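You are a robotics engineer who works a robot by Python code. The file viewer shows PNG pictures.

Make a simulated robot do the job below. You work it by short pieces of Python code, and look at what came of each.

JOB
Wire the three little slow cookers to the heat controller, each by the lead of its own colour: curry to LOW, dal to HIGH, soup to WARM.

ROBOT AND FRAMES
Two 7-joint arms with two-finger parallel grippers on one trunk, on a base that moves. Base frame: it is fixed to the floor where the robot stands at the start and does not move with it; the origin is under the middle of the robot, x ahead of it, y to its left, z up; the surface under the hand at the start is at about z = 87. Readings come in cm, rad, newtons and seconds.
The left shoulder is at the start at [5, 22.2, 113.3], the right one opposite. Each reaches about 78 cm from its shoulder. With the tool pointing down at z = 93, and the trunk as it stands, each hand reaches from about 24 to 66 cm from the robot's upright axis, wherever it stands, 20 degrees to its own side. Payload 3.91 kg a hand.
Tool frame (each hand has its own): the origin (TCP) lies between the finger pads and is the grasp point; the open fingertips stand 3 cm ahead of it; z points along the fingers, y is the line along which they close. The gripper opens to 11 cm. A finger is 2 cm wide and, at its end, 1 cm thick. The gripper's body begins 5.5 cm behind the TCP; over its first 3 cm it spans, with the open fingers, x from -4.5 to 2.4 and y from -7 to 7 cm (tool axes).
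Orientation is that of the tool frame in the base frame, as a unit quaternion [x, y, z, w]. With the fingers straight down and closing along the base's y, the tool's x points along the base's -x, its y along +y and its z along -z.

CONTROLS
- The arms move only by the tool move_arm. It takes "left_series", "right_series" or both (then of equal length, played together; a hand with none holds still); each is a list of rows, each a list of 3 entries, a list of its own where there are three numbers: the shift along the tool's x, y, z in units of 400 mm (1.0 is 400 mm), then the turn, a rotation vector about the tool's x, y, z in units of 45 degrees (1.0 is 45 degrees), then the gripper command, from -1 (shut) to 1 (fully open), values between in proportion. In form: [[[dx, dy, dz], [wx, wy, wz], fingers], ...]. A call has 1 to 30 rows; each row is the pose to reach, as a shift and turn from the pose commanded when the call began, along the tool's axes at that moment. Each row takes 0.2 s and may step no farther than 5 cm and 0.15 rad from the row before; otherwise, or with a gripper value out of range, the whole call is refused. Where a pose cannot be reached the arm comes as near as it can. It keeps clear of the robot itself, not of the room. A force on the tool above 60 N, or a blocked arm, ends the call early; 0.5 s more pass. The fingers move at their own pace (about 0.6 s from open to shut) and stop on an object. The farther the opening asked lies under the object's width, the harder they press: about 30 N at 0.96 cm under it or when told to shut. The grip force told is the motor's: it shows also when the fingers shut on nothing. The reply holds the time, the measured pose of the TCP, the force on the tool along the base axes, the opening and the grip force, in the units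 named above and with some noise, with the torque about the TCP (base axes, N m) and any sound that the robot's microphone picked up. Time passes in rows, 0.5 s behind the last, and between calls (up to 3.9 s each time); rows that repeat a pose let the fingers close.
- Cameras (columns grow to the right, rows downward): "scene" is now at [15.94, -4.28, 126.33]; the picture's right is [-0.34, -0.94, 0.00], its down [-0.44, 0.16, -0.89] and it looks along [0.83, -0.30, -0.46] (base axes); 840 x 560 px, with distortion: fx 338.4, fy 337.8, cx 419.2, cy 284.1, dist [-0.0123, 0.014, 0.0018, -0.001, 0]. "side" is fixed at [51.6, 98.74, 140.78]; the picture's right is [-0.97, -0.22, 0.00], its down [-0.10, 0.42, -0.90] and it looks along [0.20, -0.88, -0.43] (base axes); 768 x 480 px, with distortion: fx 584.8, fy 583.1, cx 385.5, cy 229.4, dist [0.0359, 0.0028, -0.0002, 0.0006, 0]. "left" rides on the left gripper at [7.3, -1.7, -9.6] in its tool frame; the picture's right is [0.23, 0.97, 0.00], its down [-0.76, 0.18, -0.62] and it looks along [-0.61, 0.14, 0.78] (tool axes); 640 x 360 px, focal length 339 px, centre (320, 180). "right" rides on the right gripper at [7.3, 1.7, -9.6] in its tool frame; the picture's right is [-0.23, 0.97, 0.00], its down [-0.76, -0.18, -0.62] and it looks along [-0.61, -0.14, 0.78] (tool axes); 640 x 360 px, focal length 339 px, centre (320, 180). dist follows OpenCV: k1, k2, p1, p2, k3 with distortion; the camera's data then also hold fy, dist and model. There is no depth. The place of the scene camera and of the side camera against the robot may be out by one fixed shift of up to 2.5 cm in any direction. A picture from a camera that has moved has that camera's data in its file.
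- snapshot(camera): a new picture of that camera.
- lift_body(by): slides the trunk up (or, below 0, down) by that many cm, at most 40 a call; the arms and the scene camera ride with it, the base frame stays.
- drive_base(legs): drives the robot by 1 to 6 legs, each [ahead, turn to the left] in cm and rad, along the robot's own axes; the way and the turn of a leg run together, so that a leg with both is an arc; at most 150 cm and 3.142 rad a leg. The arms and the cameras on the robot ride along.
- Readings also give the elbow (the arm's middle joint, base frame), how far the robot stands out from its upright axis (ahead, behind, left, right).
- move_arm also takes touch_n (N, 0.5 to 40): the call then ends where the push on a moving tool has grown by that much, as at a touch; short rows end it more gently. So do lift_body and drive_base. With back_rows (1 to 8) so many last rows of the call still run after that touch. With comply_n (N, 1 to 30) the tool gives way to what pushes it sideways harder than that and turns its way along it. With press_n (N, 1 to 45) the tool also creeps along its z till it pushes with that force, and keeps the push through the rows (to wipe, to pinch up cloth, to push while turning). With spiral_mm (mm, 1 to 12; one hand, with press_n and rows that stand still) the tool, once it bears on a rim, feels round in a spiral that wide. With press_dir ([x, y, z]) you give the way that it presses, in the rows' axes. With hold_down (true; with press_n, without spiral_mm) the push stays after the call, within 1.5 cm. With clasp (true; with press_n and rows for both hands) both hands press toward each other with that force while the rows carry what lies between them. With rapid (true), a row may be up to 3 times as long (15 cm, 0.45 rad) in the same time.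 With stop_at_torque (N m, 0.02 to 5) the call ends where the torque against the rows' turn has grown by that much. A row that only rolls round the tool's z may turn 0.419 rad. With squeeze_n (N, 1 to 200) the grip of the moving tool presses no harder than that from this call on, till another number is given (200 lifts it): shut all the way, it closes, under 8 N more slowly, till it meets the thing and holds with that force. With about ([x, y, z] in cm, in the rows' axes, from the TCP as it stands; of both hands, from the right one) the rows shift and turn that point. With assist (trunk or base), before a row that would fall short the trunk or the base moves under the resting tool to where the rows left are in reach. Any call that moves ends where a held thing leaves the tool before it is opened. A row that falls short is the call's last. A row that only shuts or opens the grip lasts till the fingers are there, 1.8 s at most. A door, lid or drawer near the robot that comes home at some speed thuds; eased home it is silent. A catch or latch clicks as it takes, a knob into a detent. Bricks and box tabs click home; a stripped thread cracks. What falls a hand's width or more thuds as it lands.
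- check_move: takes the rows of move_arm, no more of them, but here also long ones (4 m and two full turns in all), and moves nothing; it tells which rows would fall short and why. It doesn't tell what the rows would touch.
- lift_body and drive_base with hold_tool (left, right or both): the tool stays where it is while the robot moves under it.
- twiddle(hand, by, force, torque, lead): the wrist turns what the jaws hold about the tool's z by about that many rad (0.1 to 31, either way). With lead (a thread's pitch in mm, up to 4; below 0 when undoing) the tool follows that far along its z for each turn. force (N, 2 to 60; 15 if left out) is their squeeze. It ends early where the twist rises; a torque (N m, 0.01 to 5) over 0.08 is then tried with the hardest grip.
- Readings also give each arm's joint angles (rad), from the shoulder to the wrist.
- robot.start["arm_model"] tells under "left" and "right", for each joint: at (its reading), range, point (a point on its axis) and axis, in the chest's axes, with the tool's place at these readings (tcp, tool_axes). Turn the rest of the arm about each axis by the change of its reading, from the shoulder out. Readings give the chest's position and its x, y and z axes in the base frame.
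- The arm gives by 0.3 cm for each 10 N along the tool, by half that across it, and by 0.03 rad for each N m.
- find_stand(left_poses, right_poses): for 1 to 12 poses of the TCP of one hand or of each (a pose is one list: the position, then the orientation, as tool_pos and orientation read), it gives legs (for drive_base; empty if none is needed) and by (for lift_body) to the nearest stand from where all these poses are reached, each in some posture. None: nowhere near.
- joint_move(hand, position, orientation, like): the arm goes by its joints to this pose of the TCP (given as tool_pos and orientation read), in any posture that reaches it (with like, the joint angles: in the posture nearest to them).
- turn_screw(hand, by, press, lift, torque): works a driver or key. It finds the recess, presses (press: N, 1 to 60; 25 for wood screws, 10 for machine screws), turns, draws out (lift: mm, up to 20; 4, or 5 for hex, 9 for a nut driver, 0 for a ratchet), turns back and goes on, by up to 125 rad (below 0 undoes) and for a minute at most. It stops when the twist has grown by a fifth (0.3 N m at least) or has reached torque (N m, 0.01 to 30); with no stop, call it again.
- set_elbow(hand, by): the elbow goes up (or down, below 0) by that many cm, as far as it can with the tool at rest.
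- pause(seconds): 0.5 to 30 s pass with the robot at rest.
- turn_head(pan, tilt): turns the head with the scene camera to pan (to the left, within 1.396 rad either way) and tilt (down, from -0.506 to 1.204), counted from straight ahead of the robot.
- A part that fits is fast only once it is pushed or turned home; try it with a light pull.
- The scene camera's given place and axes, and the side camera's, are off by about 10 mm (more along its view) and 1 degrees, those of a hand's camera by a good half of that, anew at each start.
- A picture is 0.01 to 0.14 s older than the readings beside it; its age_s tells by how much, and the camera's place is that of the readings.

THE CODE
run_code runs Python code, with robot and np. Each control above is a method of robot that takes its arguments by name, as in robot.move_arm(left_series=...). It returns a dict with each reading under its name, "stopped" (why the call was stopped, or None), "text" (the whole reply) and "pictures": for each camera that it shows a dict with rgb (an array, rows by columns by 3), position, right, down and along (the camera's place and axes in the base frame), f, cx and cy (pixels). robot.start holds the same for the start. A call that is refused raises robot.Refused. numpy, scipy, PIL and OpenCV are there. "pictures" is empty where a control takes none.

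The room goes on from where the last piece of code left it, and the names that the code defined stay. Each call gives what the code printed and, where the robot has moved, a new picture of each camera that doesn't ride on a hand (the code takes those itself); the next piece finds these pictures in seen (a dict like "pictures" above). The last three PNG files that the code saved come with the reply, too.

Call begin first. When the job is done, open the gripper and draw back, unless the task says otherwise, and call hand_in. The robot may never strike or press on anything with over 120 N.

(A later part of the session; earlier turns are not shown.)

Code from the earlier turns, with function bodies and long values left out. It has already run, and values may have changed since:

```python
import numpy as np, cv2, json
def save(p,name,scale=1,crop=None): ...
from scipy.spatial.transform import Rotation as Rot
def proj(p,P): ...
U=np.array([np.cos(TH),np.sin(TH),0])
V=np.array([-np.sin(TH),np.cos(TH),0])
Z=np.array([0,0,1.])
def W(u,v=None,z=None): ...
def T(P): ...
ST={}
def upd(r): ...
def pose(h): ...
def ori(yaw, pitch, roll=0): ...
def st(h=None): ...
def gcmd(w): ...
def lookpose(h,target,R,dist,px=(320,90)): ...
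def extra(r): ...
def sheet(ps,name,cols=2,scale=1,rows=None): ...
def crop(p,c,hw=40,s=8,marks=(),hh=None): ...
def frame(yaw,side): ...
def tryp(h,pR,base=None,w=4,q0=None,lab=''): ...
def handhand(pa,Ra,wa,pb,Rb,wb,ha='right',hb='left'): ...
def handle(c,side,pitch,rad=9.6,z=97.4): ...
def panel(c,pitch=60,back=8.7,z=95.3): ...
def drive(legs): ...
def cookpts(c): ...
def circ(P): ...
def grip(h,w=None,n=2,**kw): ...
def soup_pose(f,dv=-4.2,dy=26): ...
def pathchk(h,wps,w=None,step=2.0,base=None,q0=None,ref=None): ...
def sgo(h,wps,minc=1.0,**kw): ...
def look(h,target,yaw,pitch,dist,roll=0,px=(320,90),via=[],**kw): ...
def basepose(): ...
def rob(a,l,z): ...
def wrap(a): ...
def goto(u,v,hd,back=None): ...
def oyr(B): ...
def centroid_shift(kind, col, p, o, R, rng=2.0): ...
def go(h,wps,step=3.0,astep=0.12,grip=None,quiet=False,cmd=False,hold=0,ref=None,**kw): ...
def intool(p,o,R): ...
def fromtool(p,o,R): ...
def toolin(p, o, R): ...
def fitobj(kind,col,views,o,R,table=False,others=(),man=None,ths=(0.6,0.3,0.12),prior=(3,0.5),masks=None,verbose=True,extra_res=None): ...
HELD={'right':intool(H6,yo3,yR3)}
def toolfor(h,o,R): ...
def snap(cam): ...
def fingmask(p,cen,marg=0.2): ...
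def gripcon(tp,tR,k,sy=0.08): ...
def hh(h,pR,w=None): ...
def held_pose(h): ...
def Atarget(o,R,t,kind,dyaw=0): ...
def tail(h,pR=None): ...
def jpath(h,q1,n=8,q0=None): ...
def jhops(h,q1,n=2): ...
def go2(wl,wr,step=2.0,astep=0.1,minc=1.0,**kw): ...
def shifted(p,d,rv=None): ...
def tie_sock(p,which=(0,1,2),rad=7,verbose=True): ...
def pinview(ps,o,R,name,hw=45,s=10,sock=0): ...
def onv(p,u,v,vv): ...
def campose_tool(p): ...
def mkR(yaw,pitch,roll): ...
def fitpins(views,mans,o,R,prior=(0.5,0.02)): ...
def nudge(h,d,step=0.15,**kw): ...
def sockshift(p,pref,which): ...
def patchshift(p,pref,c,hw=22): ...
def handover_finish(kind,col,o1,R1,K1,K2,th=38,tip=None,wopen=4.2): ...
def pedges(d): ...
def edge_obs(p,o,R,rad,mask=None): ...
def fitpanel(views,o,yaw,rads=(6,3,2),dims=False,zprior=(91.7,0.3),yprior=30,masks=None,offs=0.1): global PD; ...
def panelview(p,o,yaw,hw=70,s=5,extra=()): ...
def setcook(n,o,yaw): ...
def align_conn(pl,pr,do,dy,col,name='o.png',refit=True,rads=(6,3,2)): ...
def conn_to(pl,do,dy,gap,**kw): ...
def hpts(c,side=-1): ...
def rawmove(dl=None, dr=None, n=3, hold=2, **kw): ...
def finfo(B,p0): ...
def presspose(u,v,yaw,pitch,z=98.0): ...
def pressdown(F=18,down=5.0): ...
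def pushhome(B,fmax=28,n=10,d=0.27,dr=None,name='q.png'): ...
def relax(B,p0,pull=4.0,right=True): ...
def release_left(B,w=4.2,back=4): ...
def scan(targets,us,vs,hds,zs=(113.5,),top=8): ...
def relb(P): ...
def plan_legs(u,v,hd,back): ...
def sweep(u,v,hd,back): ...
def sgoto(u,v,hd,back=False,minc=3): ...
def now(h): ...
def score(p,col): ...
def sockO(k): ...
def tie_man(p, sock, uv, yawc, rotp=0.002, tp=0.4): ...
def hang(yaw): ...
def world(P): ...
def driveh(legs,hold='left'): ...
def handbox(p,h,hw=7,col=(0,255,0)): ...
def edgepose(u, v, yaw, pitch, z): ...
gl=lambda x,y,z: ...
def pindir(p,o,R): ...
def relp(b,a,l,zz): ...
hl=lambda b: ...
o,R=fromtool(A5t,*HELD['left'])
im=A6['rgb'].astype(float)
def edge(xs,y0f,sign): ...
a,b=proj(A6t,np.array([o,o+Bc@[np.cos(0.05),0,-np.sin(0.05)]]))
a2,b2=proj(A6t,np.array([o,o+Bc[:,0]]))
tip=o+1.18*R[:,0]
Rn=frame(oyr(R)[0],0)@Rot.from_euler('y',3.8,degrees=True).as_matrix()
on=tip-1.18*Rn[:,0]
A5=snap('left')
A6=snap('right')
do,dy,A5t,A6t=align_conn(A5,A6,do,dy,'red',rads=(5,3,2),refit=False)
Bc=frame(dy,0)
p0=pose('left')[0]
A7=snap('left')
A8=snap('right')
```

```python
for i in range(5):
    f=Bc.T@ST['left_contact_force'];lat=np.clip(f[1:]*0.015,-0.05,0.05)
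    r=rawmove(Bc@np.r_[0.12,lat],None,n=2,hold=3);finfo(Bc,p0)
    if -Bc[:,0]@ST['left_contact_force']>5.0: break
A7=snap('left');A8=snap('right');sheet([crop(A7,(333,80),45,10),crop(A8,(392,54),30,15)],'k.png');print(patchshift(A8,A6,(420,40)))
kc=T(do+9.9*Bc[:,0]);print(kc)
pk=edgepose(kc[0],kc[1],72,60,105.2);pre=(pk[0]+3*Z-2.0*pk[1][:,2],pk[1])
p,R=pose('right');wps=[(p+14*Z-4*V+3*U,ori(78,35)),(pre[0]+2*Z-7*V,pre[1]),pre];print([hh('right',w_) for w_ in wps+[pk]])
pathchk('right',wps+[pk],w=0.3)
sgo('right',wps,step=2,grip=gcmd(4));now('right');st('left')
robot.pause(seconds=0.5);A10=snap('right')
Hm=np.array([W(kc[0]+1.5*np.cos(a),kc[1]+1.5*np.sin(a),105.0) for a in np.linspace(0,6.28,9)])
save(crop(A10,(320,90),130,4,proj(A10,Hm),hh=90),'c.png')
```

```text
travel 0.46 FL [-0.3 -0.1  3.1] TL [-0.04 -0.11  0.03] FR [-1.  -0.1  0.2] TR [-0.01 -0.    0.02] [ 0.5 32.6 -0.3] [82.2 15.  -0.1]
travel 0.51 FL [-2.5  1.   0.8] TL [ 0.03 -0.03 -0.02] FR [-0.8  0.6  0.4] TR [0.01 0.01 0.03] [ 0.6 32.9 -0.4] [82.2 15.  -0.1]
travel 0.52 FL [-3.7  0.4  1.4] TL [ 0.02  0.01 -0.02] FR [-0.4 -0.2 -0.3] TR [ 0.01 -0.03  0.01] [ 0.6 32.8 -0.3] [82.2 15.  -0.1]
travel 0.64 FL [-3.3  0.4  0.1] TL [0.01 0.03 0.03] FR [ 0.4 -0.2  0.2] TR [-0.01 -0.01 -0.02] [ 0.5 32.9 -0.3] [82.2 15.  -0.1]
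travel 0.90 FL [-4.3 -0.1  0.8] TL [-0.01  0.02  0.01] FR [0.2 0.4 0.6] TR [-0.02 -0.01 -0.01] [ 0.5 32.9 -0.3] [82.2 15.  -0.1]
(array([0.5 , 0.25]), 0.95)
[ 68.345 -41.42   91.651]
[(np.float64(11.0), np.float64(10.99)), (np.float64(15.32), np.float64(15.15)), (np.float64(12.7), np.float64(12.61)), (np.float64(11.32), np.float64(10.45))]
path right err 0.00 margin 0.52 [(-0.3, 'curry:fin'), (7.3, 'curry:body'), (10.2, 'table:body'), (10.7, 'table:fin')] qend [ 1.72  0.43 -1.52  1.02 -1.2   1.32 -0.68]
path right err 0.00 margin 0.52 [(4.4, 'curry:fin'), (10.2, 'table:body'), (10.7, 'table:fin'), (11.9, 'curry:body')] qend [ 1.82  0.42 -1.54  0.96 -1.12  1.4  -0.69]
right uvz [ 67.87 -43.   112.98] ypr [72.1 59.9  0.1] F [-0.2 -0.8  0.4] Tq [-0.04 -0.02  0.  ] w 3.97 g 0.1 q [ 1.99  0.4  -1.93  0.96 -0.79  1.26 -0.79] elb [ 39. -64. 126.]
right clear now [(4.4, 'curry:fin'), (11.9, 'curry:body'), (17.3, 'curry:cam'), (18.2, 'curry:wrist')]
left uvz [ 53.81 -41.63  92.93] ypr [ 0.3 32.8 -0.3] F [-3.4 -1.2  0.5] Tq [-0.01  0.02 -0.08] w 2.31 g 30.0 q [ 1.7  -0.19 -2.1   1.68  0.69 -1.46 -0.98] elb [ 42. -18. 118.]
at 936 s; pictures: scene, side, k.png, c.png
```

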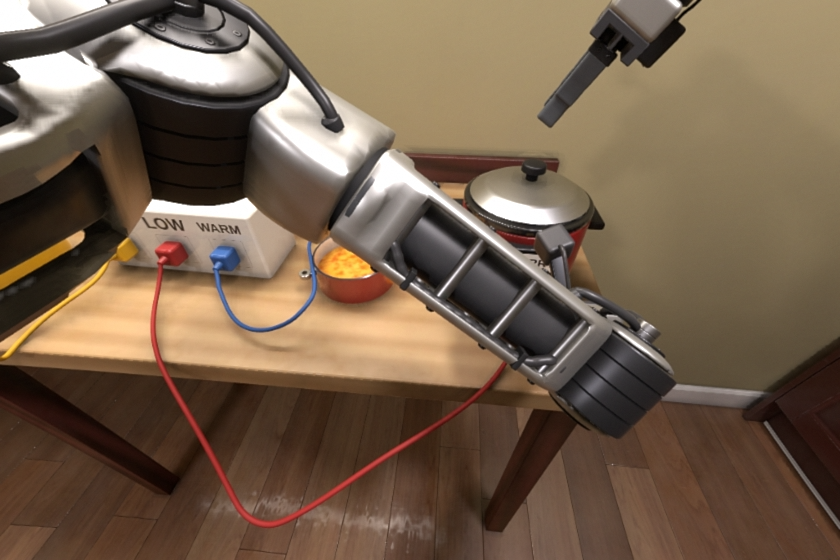

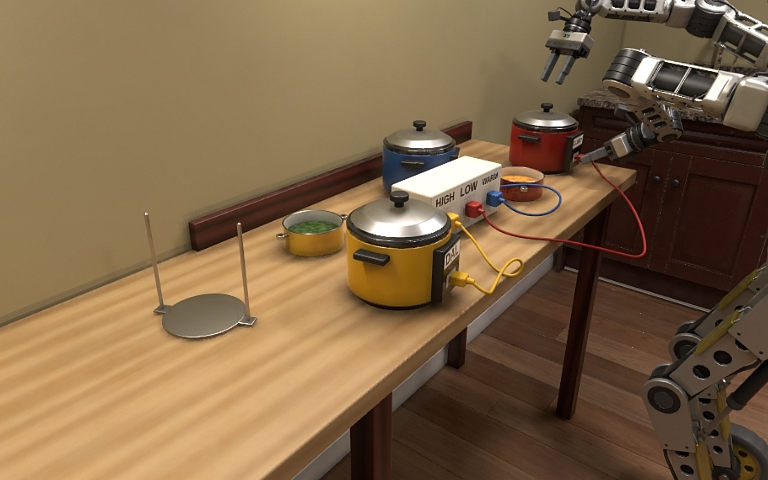

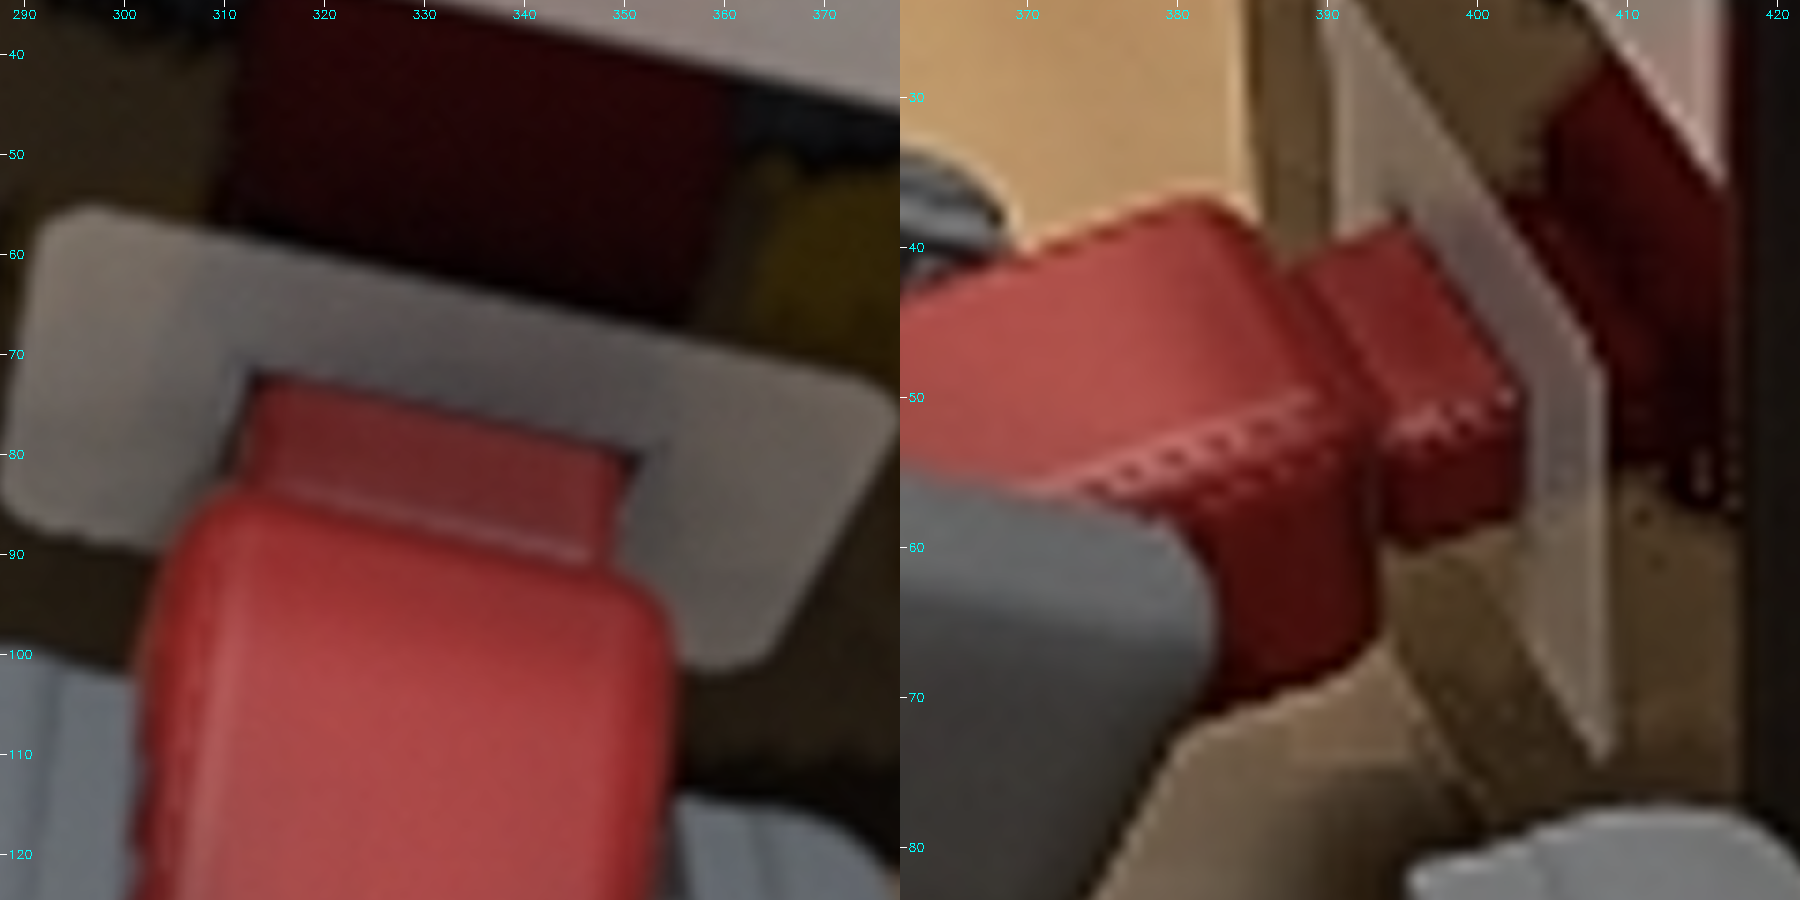

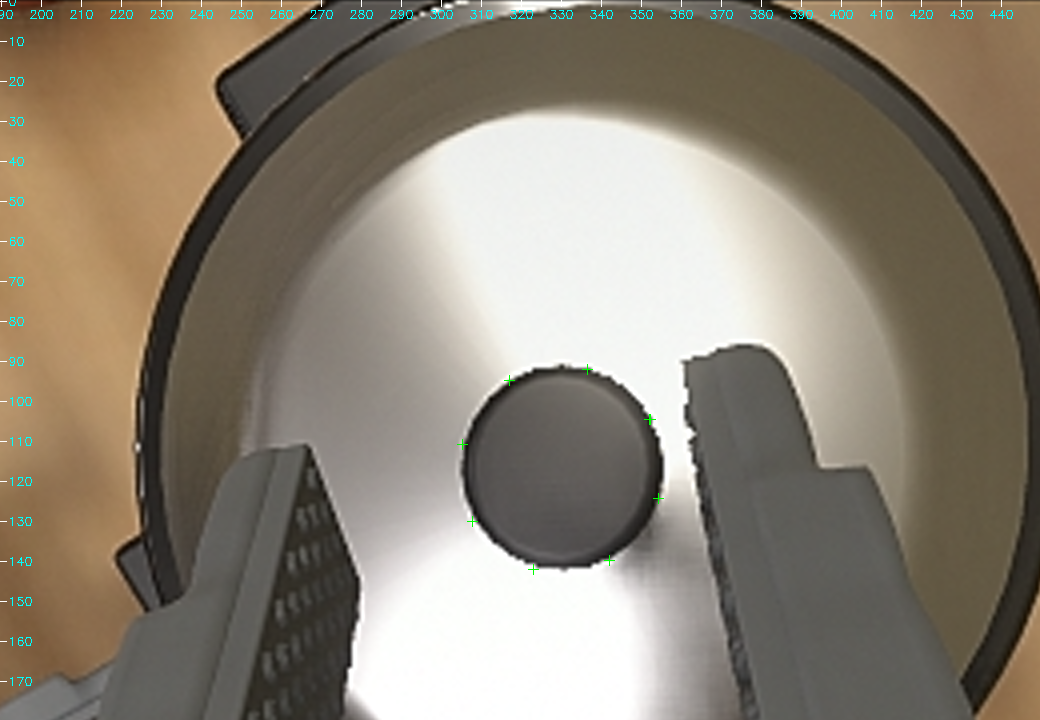

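```python
pk=edgepose(kc[0],kc[1],72,60,106.8)
grip('right',0.2,3)
go('right',[pk],ref=campose_tool(A10),step=0.8,touch_n=3)
pressdown(17,3.2);st('left')
assert ST['right_contact_force'][2]>11
p0=pushhome(Bc,fmax=22,n=10,d=0.22)
```

```text
right uvz [ 68.3  -42.01 109.97] ypr [72. 60. -0.] F [0.1 0.4 0.5] Tq [ 0.   -0.03 -0.01] w 0.01 g 23.3 q [ 1.94  0.38 -1.93  0.98 -0.81  1.2  -0.79] elb [ 40. -64. 125.]
>> stopped in row 11 (right hand): the force on the tool changed by as much as was asked; the commanded pose now lies on the row's line, as far along as the tool got ["stopped in row 11 (right hand): the force on the tool changed by as much as was asked; the commanded pose now lies on the row's line, as far along as the tool got"]
right uvz [ 68.34 -42.04 107.66] ypr [72.  59.9  0. ] F [ 0.1 -0.4  0.9] Tq [ 0.03  0.   -0.01] w 0.01 g 23.9 q [ 1.9   0.4  -1.94  1.01 -0.83  1.16 -0.79] elb [ 40. -65. 124.]
Fz 6.6; Fz 10.6; Fz 12.8; Fz 14.7; Fz 13.9; Fz 16.3; right uvz [ 68.29 -42.06 107.64] ypr [72.  59.2  0.4] F [-0.5 -0.6 16.3] Tq [0.06 0.01 0.03] w 0.01 g 23.6 q [ 1.9   0.41 -1.93  1.02 -0.83  1.14 -0.79] elb [ 40. -65. 124.]
left uvz [ 53.77 -41.68  92.89] ypr [ 0.3 32.8 -0.3] F [ 3.4 -0.3 -1.1] Tq [ 0.06  0.04 -0.07] w 2.31 g 30.3 q [ 1.7  -0.19 -2.1   1.68  0.69 -1.46 -0.98] elb [ 42. -18. 118.]
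travel 0.01 FL [-2.8  0.2 -2.2] TL [ 0.03  0.15 -0.06] FR [ 0.1 -0.8 14.9] TR [ 0.06 -0.06 -0.02] [ 0.4 33.1 -0.3] [71.9 59.2  0.5]
travel -0.03 FL [-6.2  0.8  0.2] TL [-0.01  0.09  0.01] FR [ 2.4 -1.  13.9] TR [ 0.07 -0.05 -0.01] [ 0.3 33.1 -0.2] [71.8 59.2  0.6]
travel 0.24 FL [-8.3 -0.1  0.1] TL [0.06 0.15 0.01] FR [ 1.2 -0.7 14.6] TR [ 0.09 -0.08  0.02] [ 0.4 33.2 -0.3] [71.8 59.2  0.7]
travel 0.30 FL [-12.6   1.8   0.5] TL [-0.01  0.12  0.08] FR [ 2.4 -1.  14.8] TR [ 0.07 -0.08  0.02] [ 0.4 33.4 -0.3] [71.8 59.2  0.7]
travel 0.36 FL [-13.8   3.1   1.3] TL [0.06 0.16 0.13] FR [ 3.1 -1.1 14.3] TR [ 0.03 -0.06  0.  ] [ 0.4 33.4 -0.4] [71.9 59.2  0.7]
>> None ['heard: snap']
travel 0.65 FL [-11.    0.8   1.1] TL [0.04 0.16 0.03] FR [ 2.3 -0.9 14.6] TR [ 0.09 -0.1  -0.02] [ 0.1 33.3 -0.3] [71.9 59.3  0.7]
travel 0.68 FL [-16.3   2.2   1.5] TL [0.03 0.16 0.13] FR [ 2.3 -1.6 14.4] TR [ 0.08 -0.12 -0.01] [ 0.3 33.5 -0.3] [71.8 59.2  0.7]
travel 0.70 FL [-18.3   2.3   0.6] TL [0.04 0.31 0.19] FR [ 2.  -0.2 13.7] TR [ 0.06 -0.11 -0.01] [ 0.3 33.9 -0.3] [71.8 59.2  0.7]
at 955 s; pictures: scene, side, q.png
```

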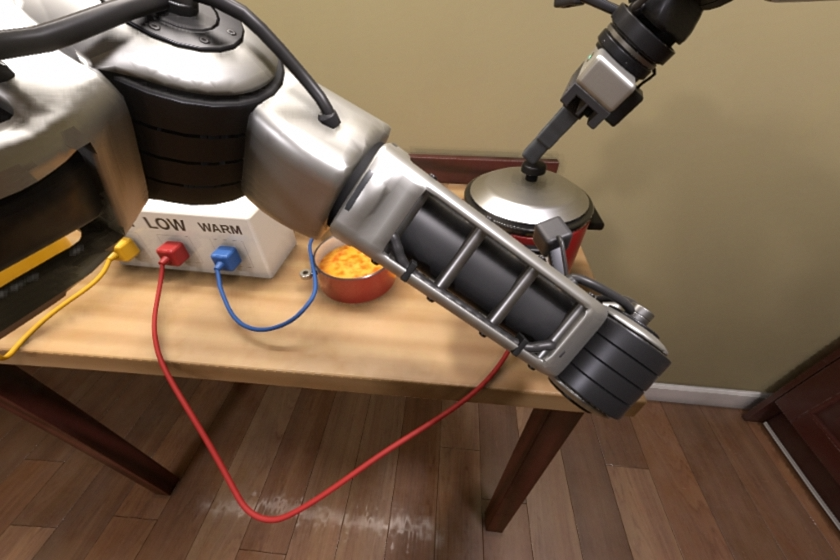

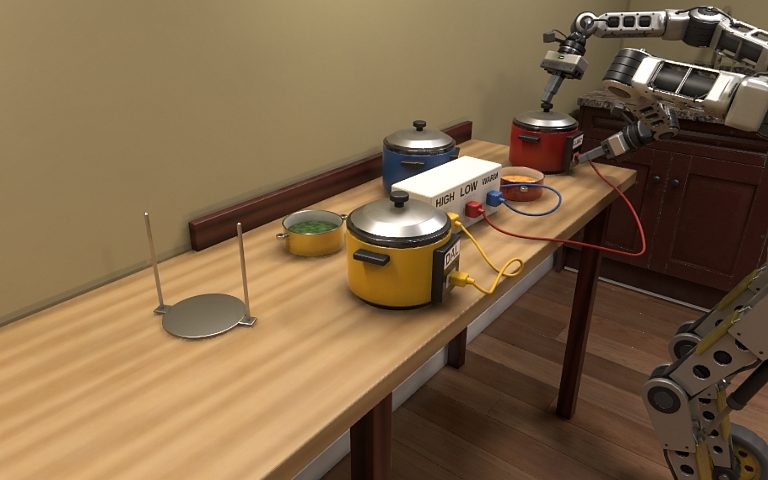

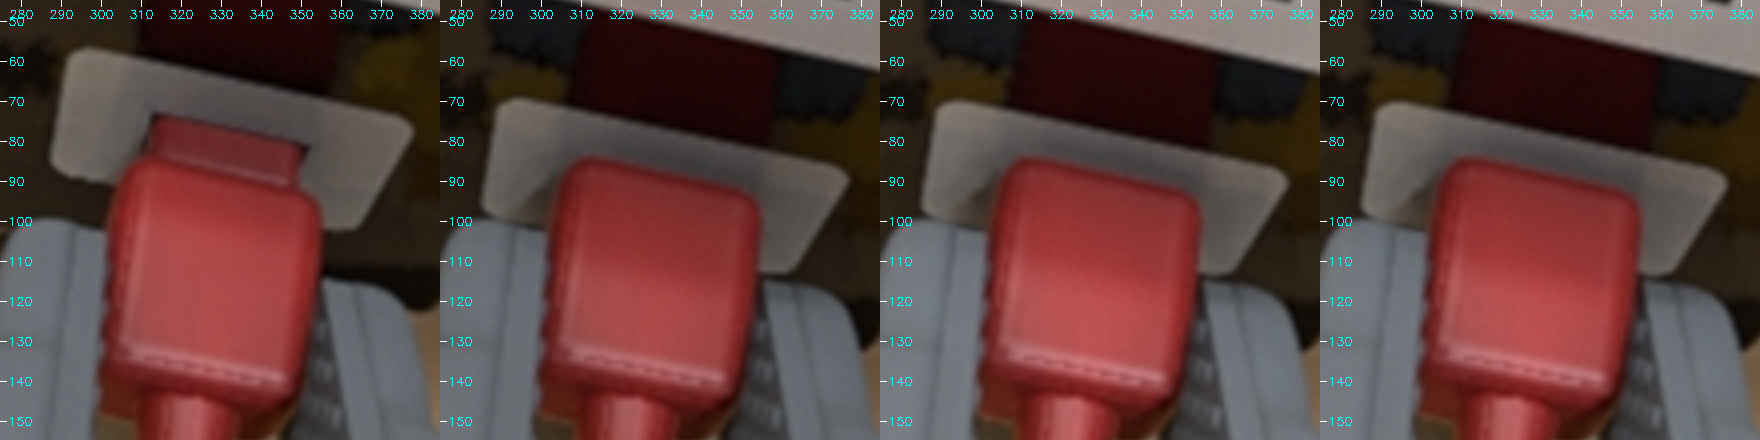

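```python
relax(Bc,p0,pull=4.0,right=False)
release_left(Bc,w=4.2)
p,R=pose('right');go('right',[(p+6*Z,R)],step=1,grip=gcmd(3))
p,R=pose('left');sgo('left',[(p-1*R[:,2]+7*Z,R)],step=1.5)
robot.pause(seconds=0.5);L=snap('left');save(L,'c.png',1.5)
sgo('right',[(W(56,-60,120),ori(70,50))],step=3,grip=1.0)
sgo('left',[(W(50,-22,118),ori(-15,50))],step=3,grip=1.0)
r=drive([[-14,0]]);assert not r['stopped'];upd(robot.turn_head(pan=0.35,tilt=0.65));st()
```

```text
travel 0.70 FL [-8.3 -1.3 -1.7] TL [0.05 0.34 0.09] FR [ 1.6 -0.3 14.6] TR [ 0.06 -0.07  0.  ] [ 0.1 33.6 -0.3] [71.9 59.   0.6]
travel 0.68 FL [-3.5 -2.3 -3.2] TL [0.04 0.29 0.03] FR [ 0.3 -1.6 14.6] TR [ 0.06 -0.04  0.  ] [ 0.3 33.5 -0.2] [71.8 59.1  0.5]
travel 0.67 FL [ 2.2 -2.6 -4.1] TL [-0.04  0.2  -0.04] FR [-0.1 -1.2 16.3] TR [ 0.02 -0.   -0.04] [ 0.3 33.2 -0.2] [71.7 59.1  0.5]
travel 0.66 FL [ 4.1 -3.1 -2.1] TL [-0.03  0.09 -0.13] FR [-0.3 -1.6 16.7] TR [ 0.08 -0.02  0.01] [ 0.3 32.9 -0.2] [71.7 59.   0.5]
left uvz [ 51.18 -41.76  95.09] ypr [-0.1 33.  -0.1] F [ 0.1  0.2 -0.3] Tq [-0.01  0.03 -0.02] w 4.17 g 0.0 q [ 1.74 -0.18 -2.04  1.78  0.73 -1.54 -0.96] elb [ 41. -18. 119.]
right uvz [ 68.53 -41.93 112.5 ] ypr [71.9 60.  -0.1] F [-0.1 -0.4 -0.2] Tq [ 0.02 -0.   -0.02] w 3.0 g 0.0 q [ 1.96  0.36 -1.9   0.92 -0.81  1.27 -0.78] elb [ 39. -64. 126.]
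path left err 0.00 margin 0.28 [(4.2, 'curry:fin'), (7.3, 'table:fin'), (9.1, 'table:body'), (11.4, 'curry:body')] qend [ 1.86 -0.12 -1.87  1.86  0.86 -1.62 -1.07]
left uvz [ 50.32 -41.6  102.66] ypr [ 0.2 33.2 -0.2] F [-0.1 -0.4 -0.2] Tq [0.01 0.   0.01] w 4.17 g 0.0 q [ 1.87 -0.12 -1.87  1.87  0.87 -1.61 -1.06] elb [ 41. -16. 124.]
path right err 0.00 margin 0.50 [(5.7, 'curry:fin'), (12.2, 'curry:body'), (17.4, 'curry:cam'), (18.5, 'curry:wrist')] qend [ 1.94  1.09 -1.45  1.46 -0.95  1.51 -0.7 ]
right uvz [ 55.78 -60.1  120.19] ypr [70.  50.1  0.2] F [ 0.7 -0.   0.7] Tq [-0.02 -0.01  0.  ] w 11.0 g 0.0 q [ 2.22  1.08 -1.84  1.47 -0.81  1.41 -0.78] elb [ 26. -80. 125.]
path left err 0.00 margin 0.32 [(7.0, 'curry:fin'), (14.2, 'table:fin'), (14.7, 'curry:body'), (16.1, 'rbowl:fin')] qend [ 2.11  0.77 -1.52  2.15  1.49 -1.43 -1.97]
left uvz [ 50.   -22.25 118.07] ypr [-14.9  49.9  -0.2] F [-0.2  0.   0.4] Tq [0.03 0.03 0.01] w 10.97 g 0.1 q [ 2.16  0.76 -1.57  2.15  1.51 -1.4  -1.96] elb [ 32.   9. 129.]
left uvz [ 35.64 -22.05 117.97] ypr [-14.6  50.   -0.4] F [-0.8  0.3  0.3] Tq [ 0.   -0.01  0.01] w 10.97 g 0.0 q [ 2.17  0.76 -1.57  2.15  1.51 -1.4  -1.96] elb [ 18.   9. 128.]
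right uvz [ 41.74 -60.06 120.09] ypr [70.1 50.1  0.2] F [ 0.2 -0.2  0.9] Tq [-0.01  0.02 -0.02] w 11.0 g 0.1 q [ 2.25  1.08 -1.88  1.46 -0.79  1.4  -0.79] elb [ 12. -80. 125.]
base uv [ -6.3 -32.5] hd -0.0 chest z 115.62 out [54.9, 29.3, 47.1, 53.8] t 973.9
at 974 s; pictures: scene, side, c.png
```

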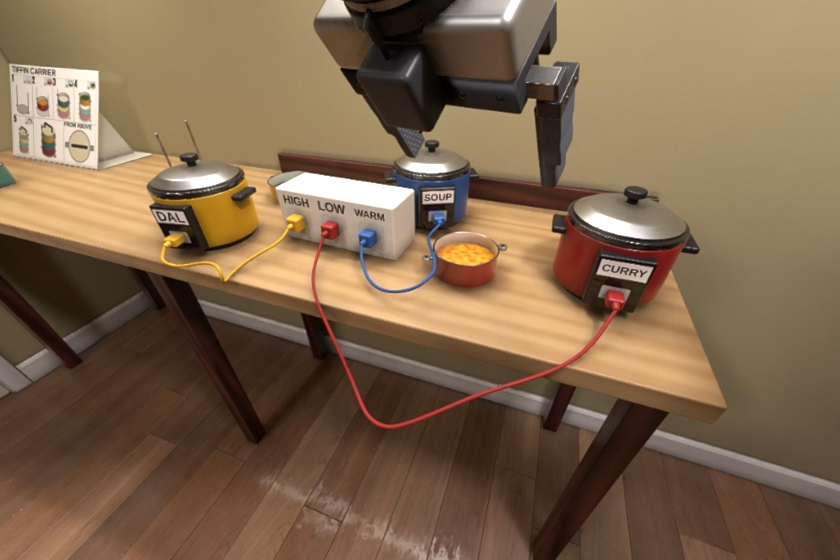

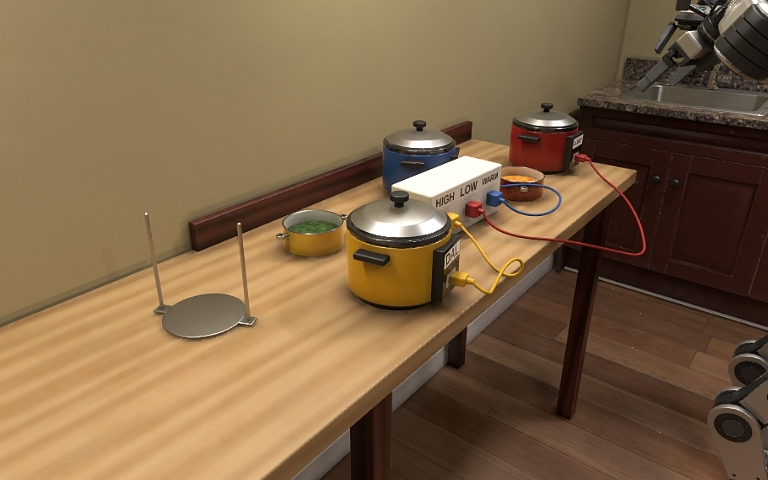

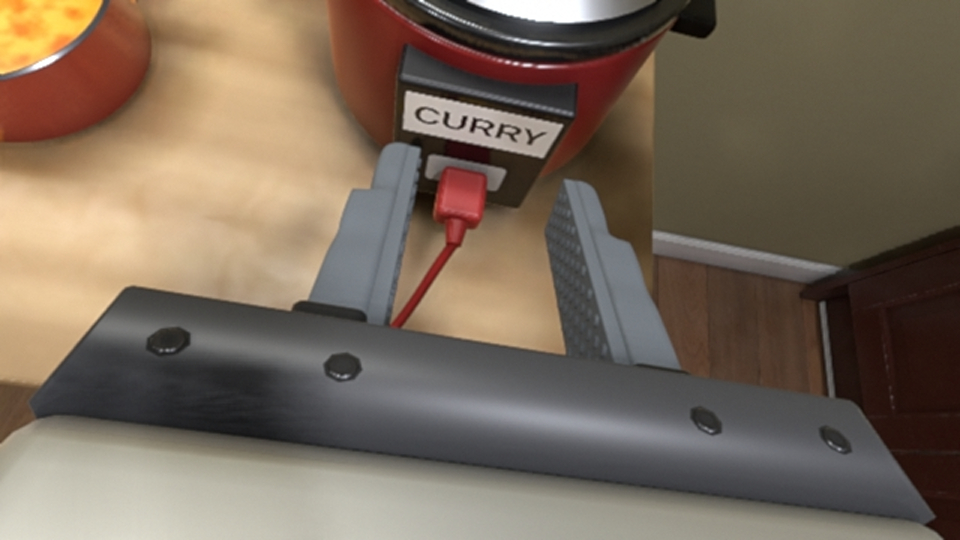

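```python
r=upd(robot.pause(seconds=8));print(extra(r))
r=drive([[0,np.radians(28)]]);assert not r['stopped']
ims=[]
for tgt,yaw,pit,dist in [((61.5,9.5,92),20,35,38),((74,-8,92),15,35,40),((48,36.5,92),45,25,42)]:
    pR=lookpose('left',W(tgt),ori(yaw,pit),dist,(320,95))
    c,e,q=pathchk('left',[pR],w=11)
    if c<3 or e>0.5: print('skip');continue
    go('left',[pR],step=3);robot.pause(seconds=0.5);P=snap('left');ims.append(crop(P,proj(P,W(tgt)),130,3,hh=80))
sheet(ims,'k.png',2)
D=snap('side');D0=robot.start['pictures']['side'];sheet([D0['rgb'][90:360,130:660],D['rgb'][90:360,130:660]],'b.png',1,2.2)
```

```text
[]
path left err 0.00 margin 0.40 [(14.9, 'bloop:fin'), (15.3, 'yloop:fin'), (16.5, 'ctrl:fin'), (18.0, 'bloop:body')] qend [ 1.75  0.51 -1.55  1.51  0.93 -1.1  -2.11]
left uvz [ 45.98   5.91 112.88] ypr [19.7 35.3  0.1] F [ 0.2 -0.  -0.5] Tq [-0.02 -0.02  0.01] w 10.97 g 0.0 q [ 1.86  0.51 -1.72  1.51  1.01 -1.01 -2.05] elb [  5.  13. 123.]
path left err 0.00 margin 0.27 [(14.4, 'ctrl:fin'), (15.0, 'bloop:fin'), (16.1, 'yloop:fin'), (17.7, 'bloop:body')] qend [ 1.76 -0.13 -1.53  0.84  0.99 -1.04 -2.22]
left uvz [ 57.65 -10.24 114.86] ypr [15.  34.8  0.2] F [0.5 0.1 0.7] Tq [-0.    0.01  0.  ] w 10.97 g 0.1 q [ 1.82 -0.15 -1.64  0.8   1.1  -0.99 -2.21] elb [ 16.  -3. 122.]
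path left err 0.00 margin 0.33 [(14.7, 'yloop:fin'), (14.8, 'ctrl:fin'), (15.7, 'yloop:body'), (15.9, 'bloop:fin')] qend [ 1.62  1.04 -1.45  1.89  0.59 -1.27 -1.89]
left uvz [ 30.76  22.48 112.67] ypr [45.  24.7 -0.3] F [-0.6 -0.4  0.3] Tq [ 0.   -0.03  0.01] w 10.97 g 0.1 q [ 1.96  1.03 -1.88  1.91  0.64 -1.17 -1.72] elb [ -9.  19. 121.]
at 993 s; pictures: scene, side, k.png, b.png
```

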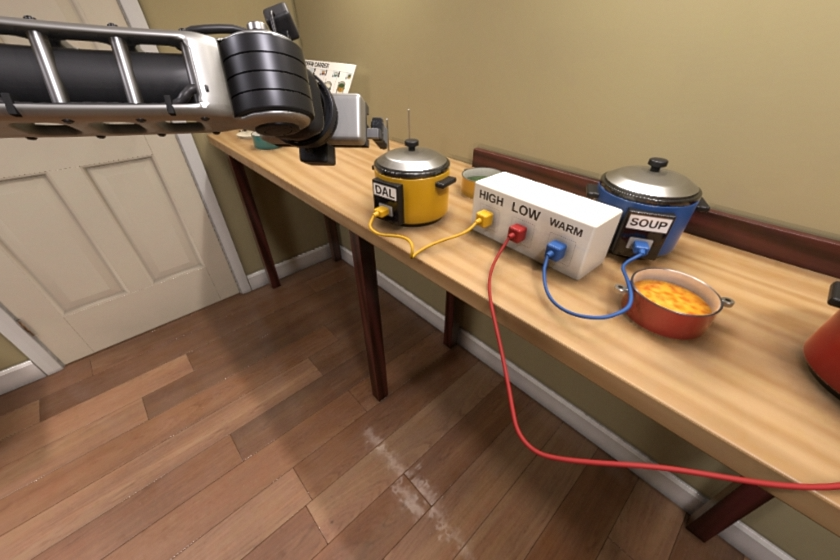

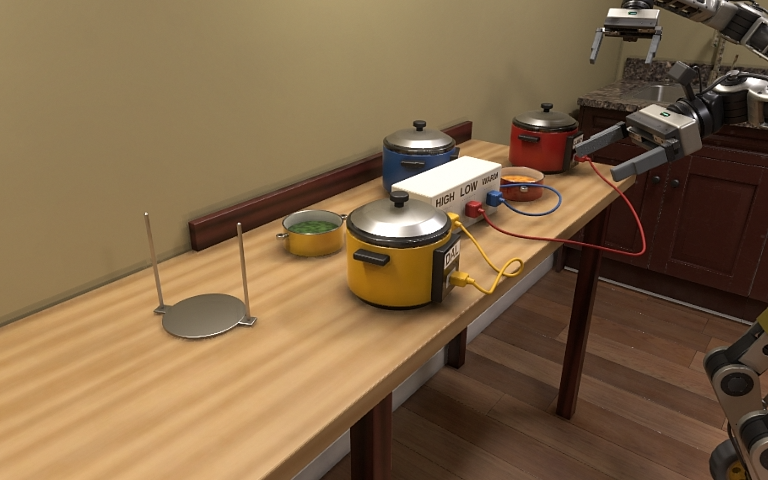

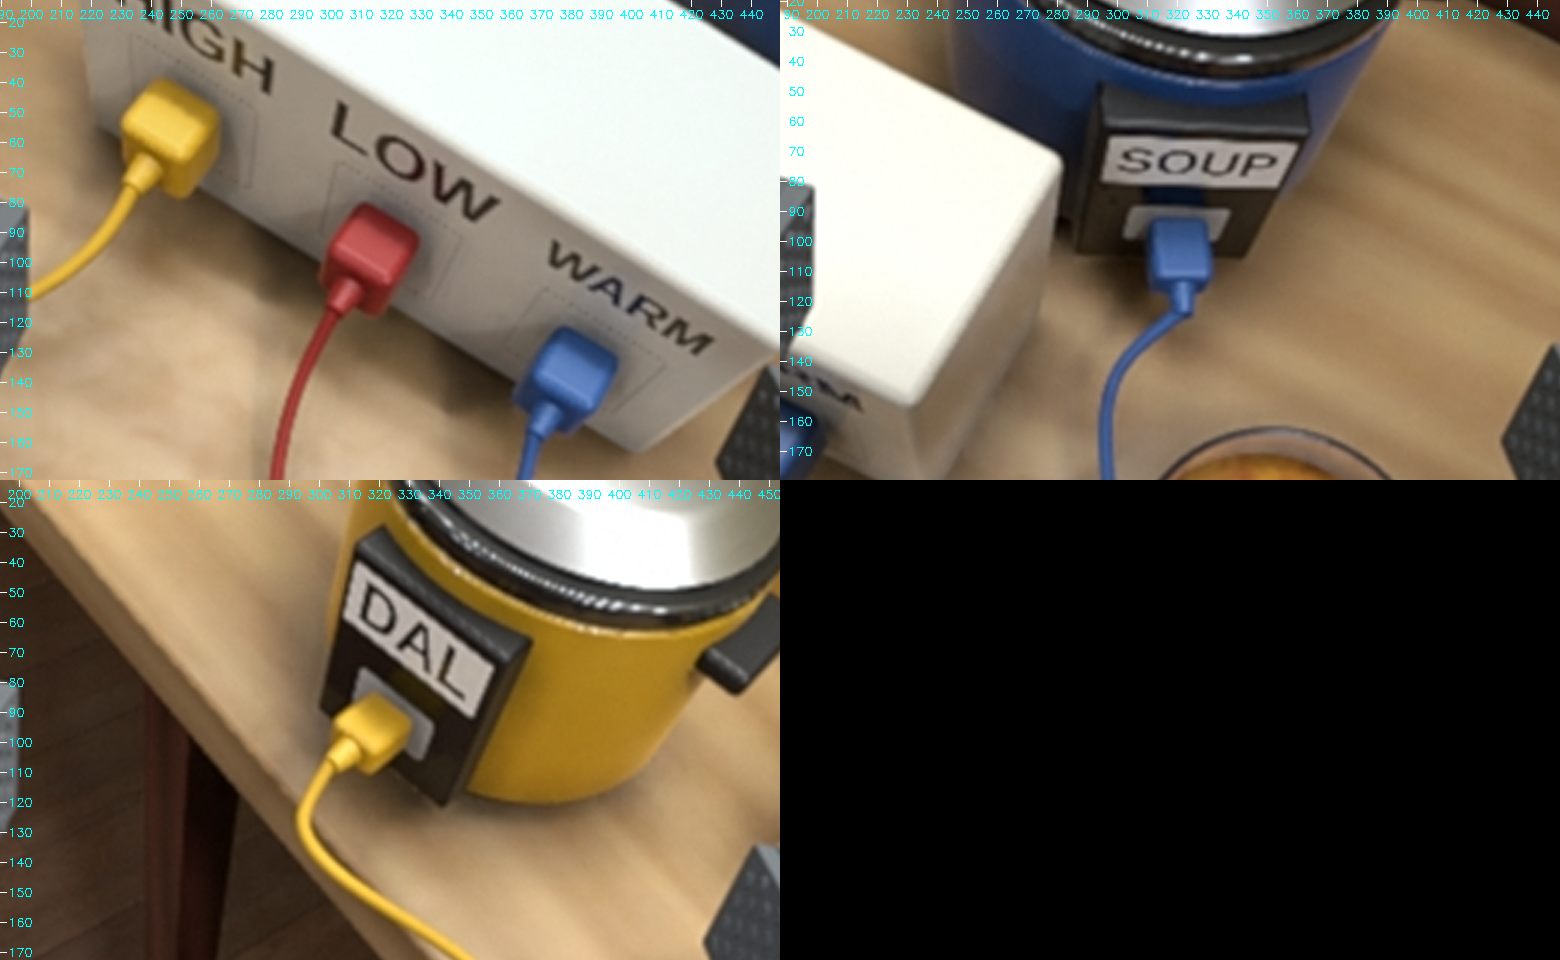

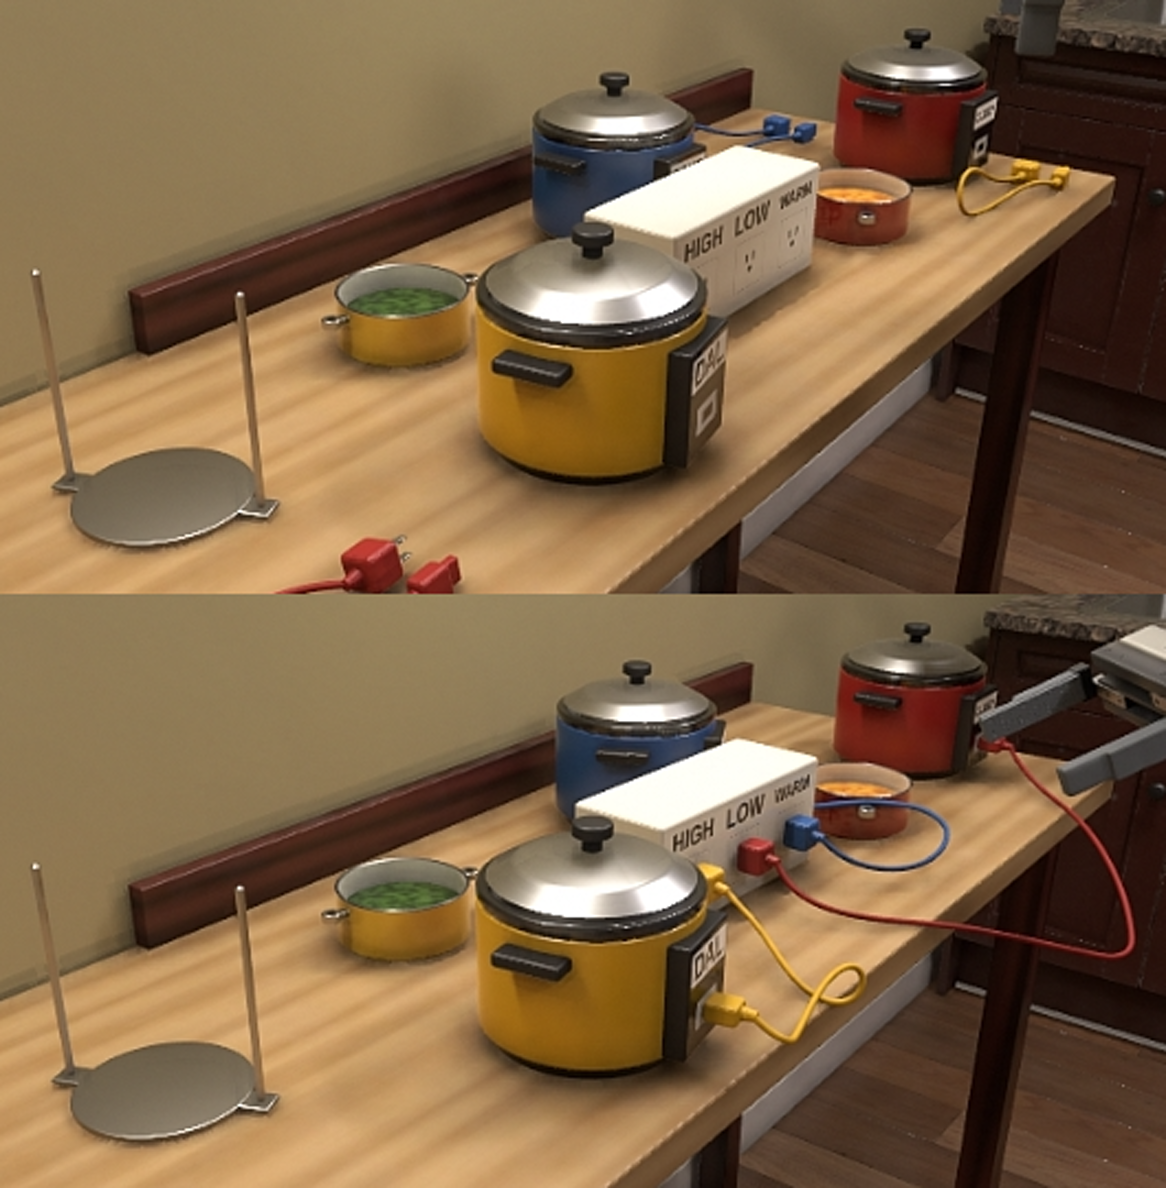

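```python
r = robot.drive_base(legs=[[-8,0]])
print(r["text"])
r = robot.pause(seconds=2)
print(r["text"])
```

```text
time_s: 994.0
left_tool_pos: [29.25, 7.14, 112.61]
left_orientation: [0.829, 0.145, 0.531, -0.097]
left_contact_force: [0.5, 0.1, -0.1]
left_wrist_torque: [-0.01, 0.0, 0.0]
left_width: 10.97
left_grasp_force: 0.1
left_joint angles: [1.955, 1.033, -1.883, 1.911, 0.639, -1.175, -1.717]
left_elbow: [-8.28, 20.45, 121.86]
right_tool_pos: [21.65, -52.92, 120.02]
right_orientation: [0.759, 0.555, 0.275, -0.199]
right_contact_force: [-0.5, 0.2, -1.0]
right_wrist_torque: [0.01, 0.02, -0.02]
right_width: 11.0
right_grasp_force: 0.0
right_joint angles: [2.244, 1.077, -1.88, 1.468, -0.789, 1.401, -0.794]
right_elbow: [-7.75, -74.08, 125.05]
trunk travel left (down, up): [-39.9, 8.3]
robot x, y, heading: [-26.83, -27.01, 0.038]
stands out: [62.8, 29.3, 53.6, 53.8]
chest position: [-27.23, -27.28, 115.74]
chest axes: [[0.9992, 0.0405, 0.0005], [-0.0405, 0.9992, 0.0], [-0.0005, 0.0, 1.0]]
head pan, tilt: [0.349, 0.649]
time_s: 996.0
left_tool_pos: [29.25, 7.14, 112.58]
left_orientation: [0.829, 0.145, 0.531, -0.097]
left_contact_force: [0.9, -0.5, 0.5]
left_mean force: [-0.07, 0.06, 0.09]
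left_wrist_torque: [-0.01, 0.01, 0.01]
left_width: 10.97
left_grasp_force: 0.2
left_joint angles: [1.955, 1.033, -1.883, 1.911, 0.639, -1.176, -1.717]
left_elbow: [-8.39, 20.16, 121.2]
right_tool_pos: [21.65, -52.91, 119.99]
right_orientation: [0.76, 0.553, 0.276, -0.199]
right_contact_force: [-0.7, 0.3, -0.1]
right_mean force: [0.03, -0.14, -0.08]
right_wrist_torque: [-0.03, 0.02, 0.02]
right_width: 11.0
right_grasp_force: 0.1
right_joint angles: [2.244, 1.077, -1.88, 1.468, -0.789, 1.401, -0.794]
right_elbow: [-7.75, -74.08, 125.05]
trunk travel left (down, up): [-39.9, 8.3]
robot x, y, heading: [-26.87, -27.01, 0.038]
stands out: [62.9, 29.3, 53.6, 53.8]
chest position: [-27.23, -27.28, 115.73]
chest axes: [[0.9992, 0.0405, 0.0], [-0.0405, 0.9992, 0.0], [0.0, 0.0, 1.0]]
head pan, tilt: [0.349, 0.649]
at 996 s; pictures: scene, side
```

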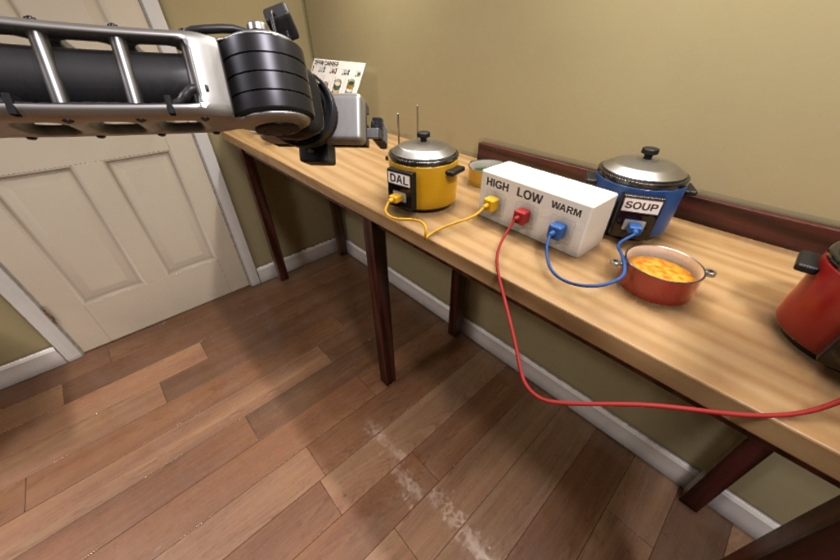

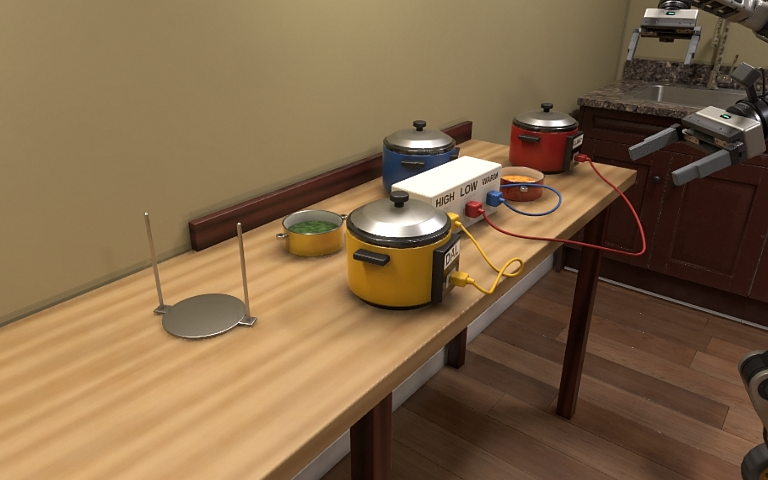

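Request:
hand_in()

```text
Handed in.
```

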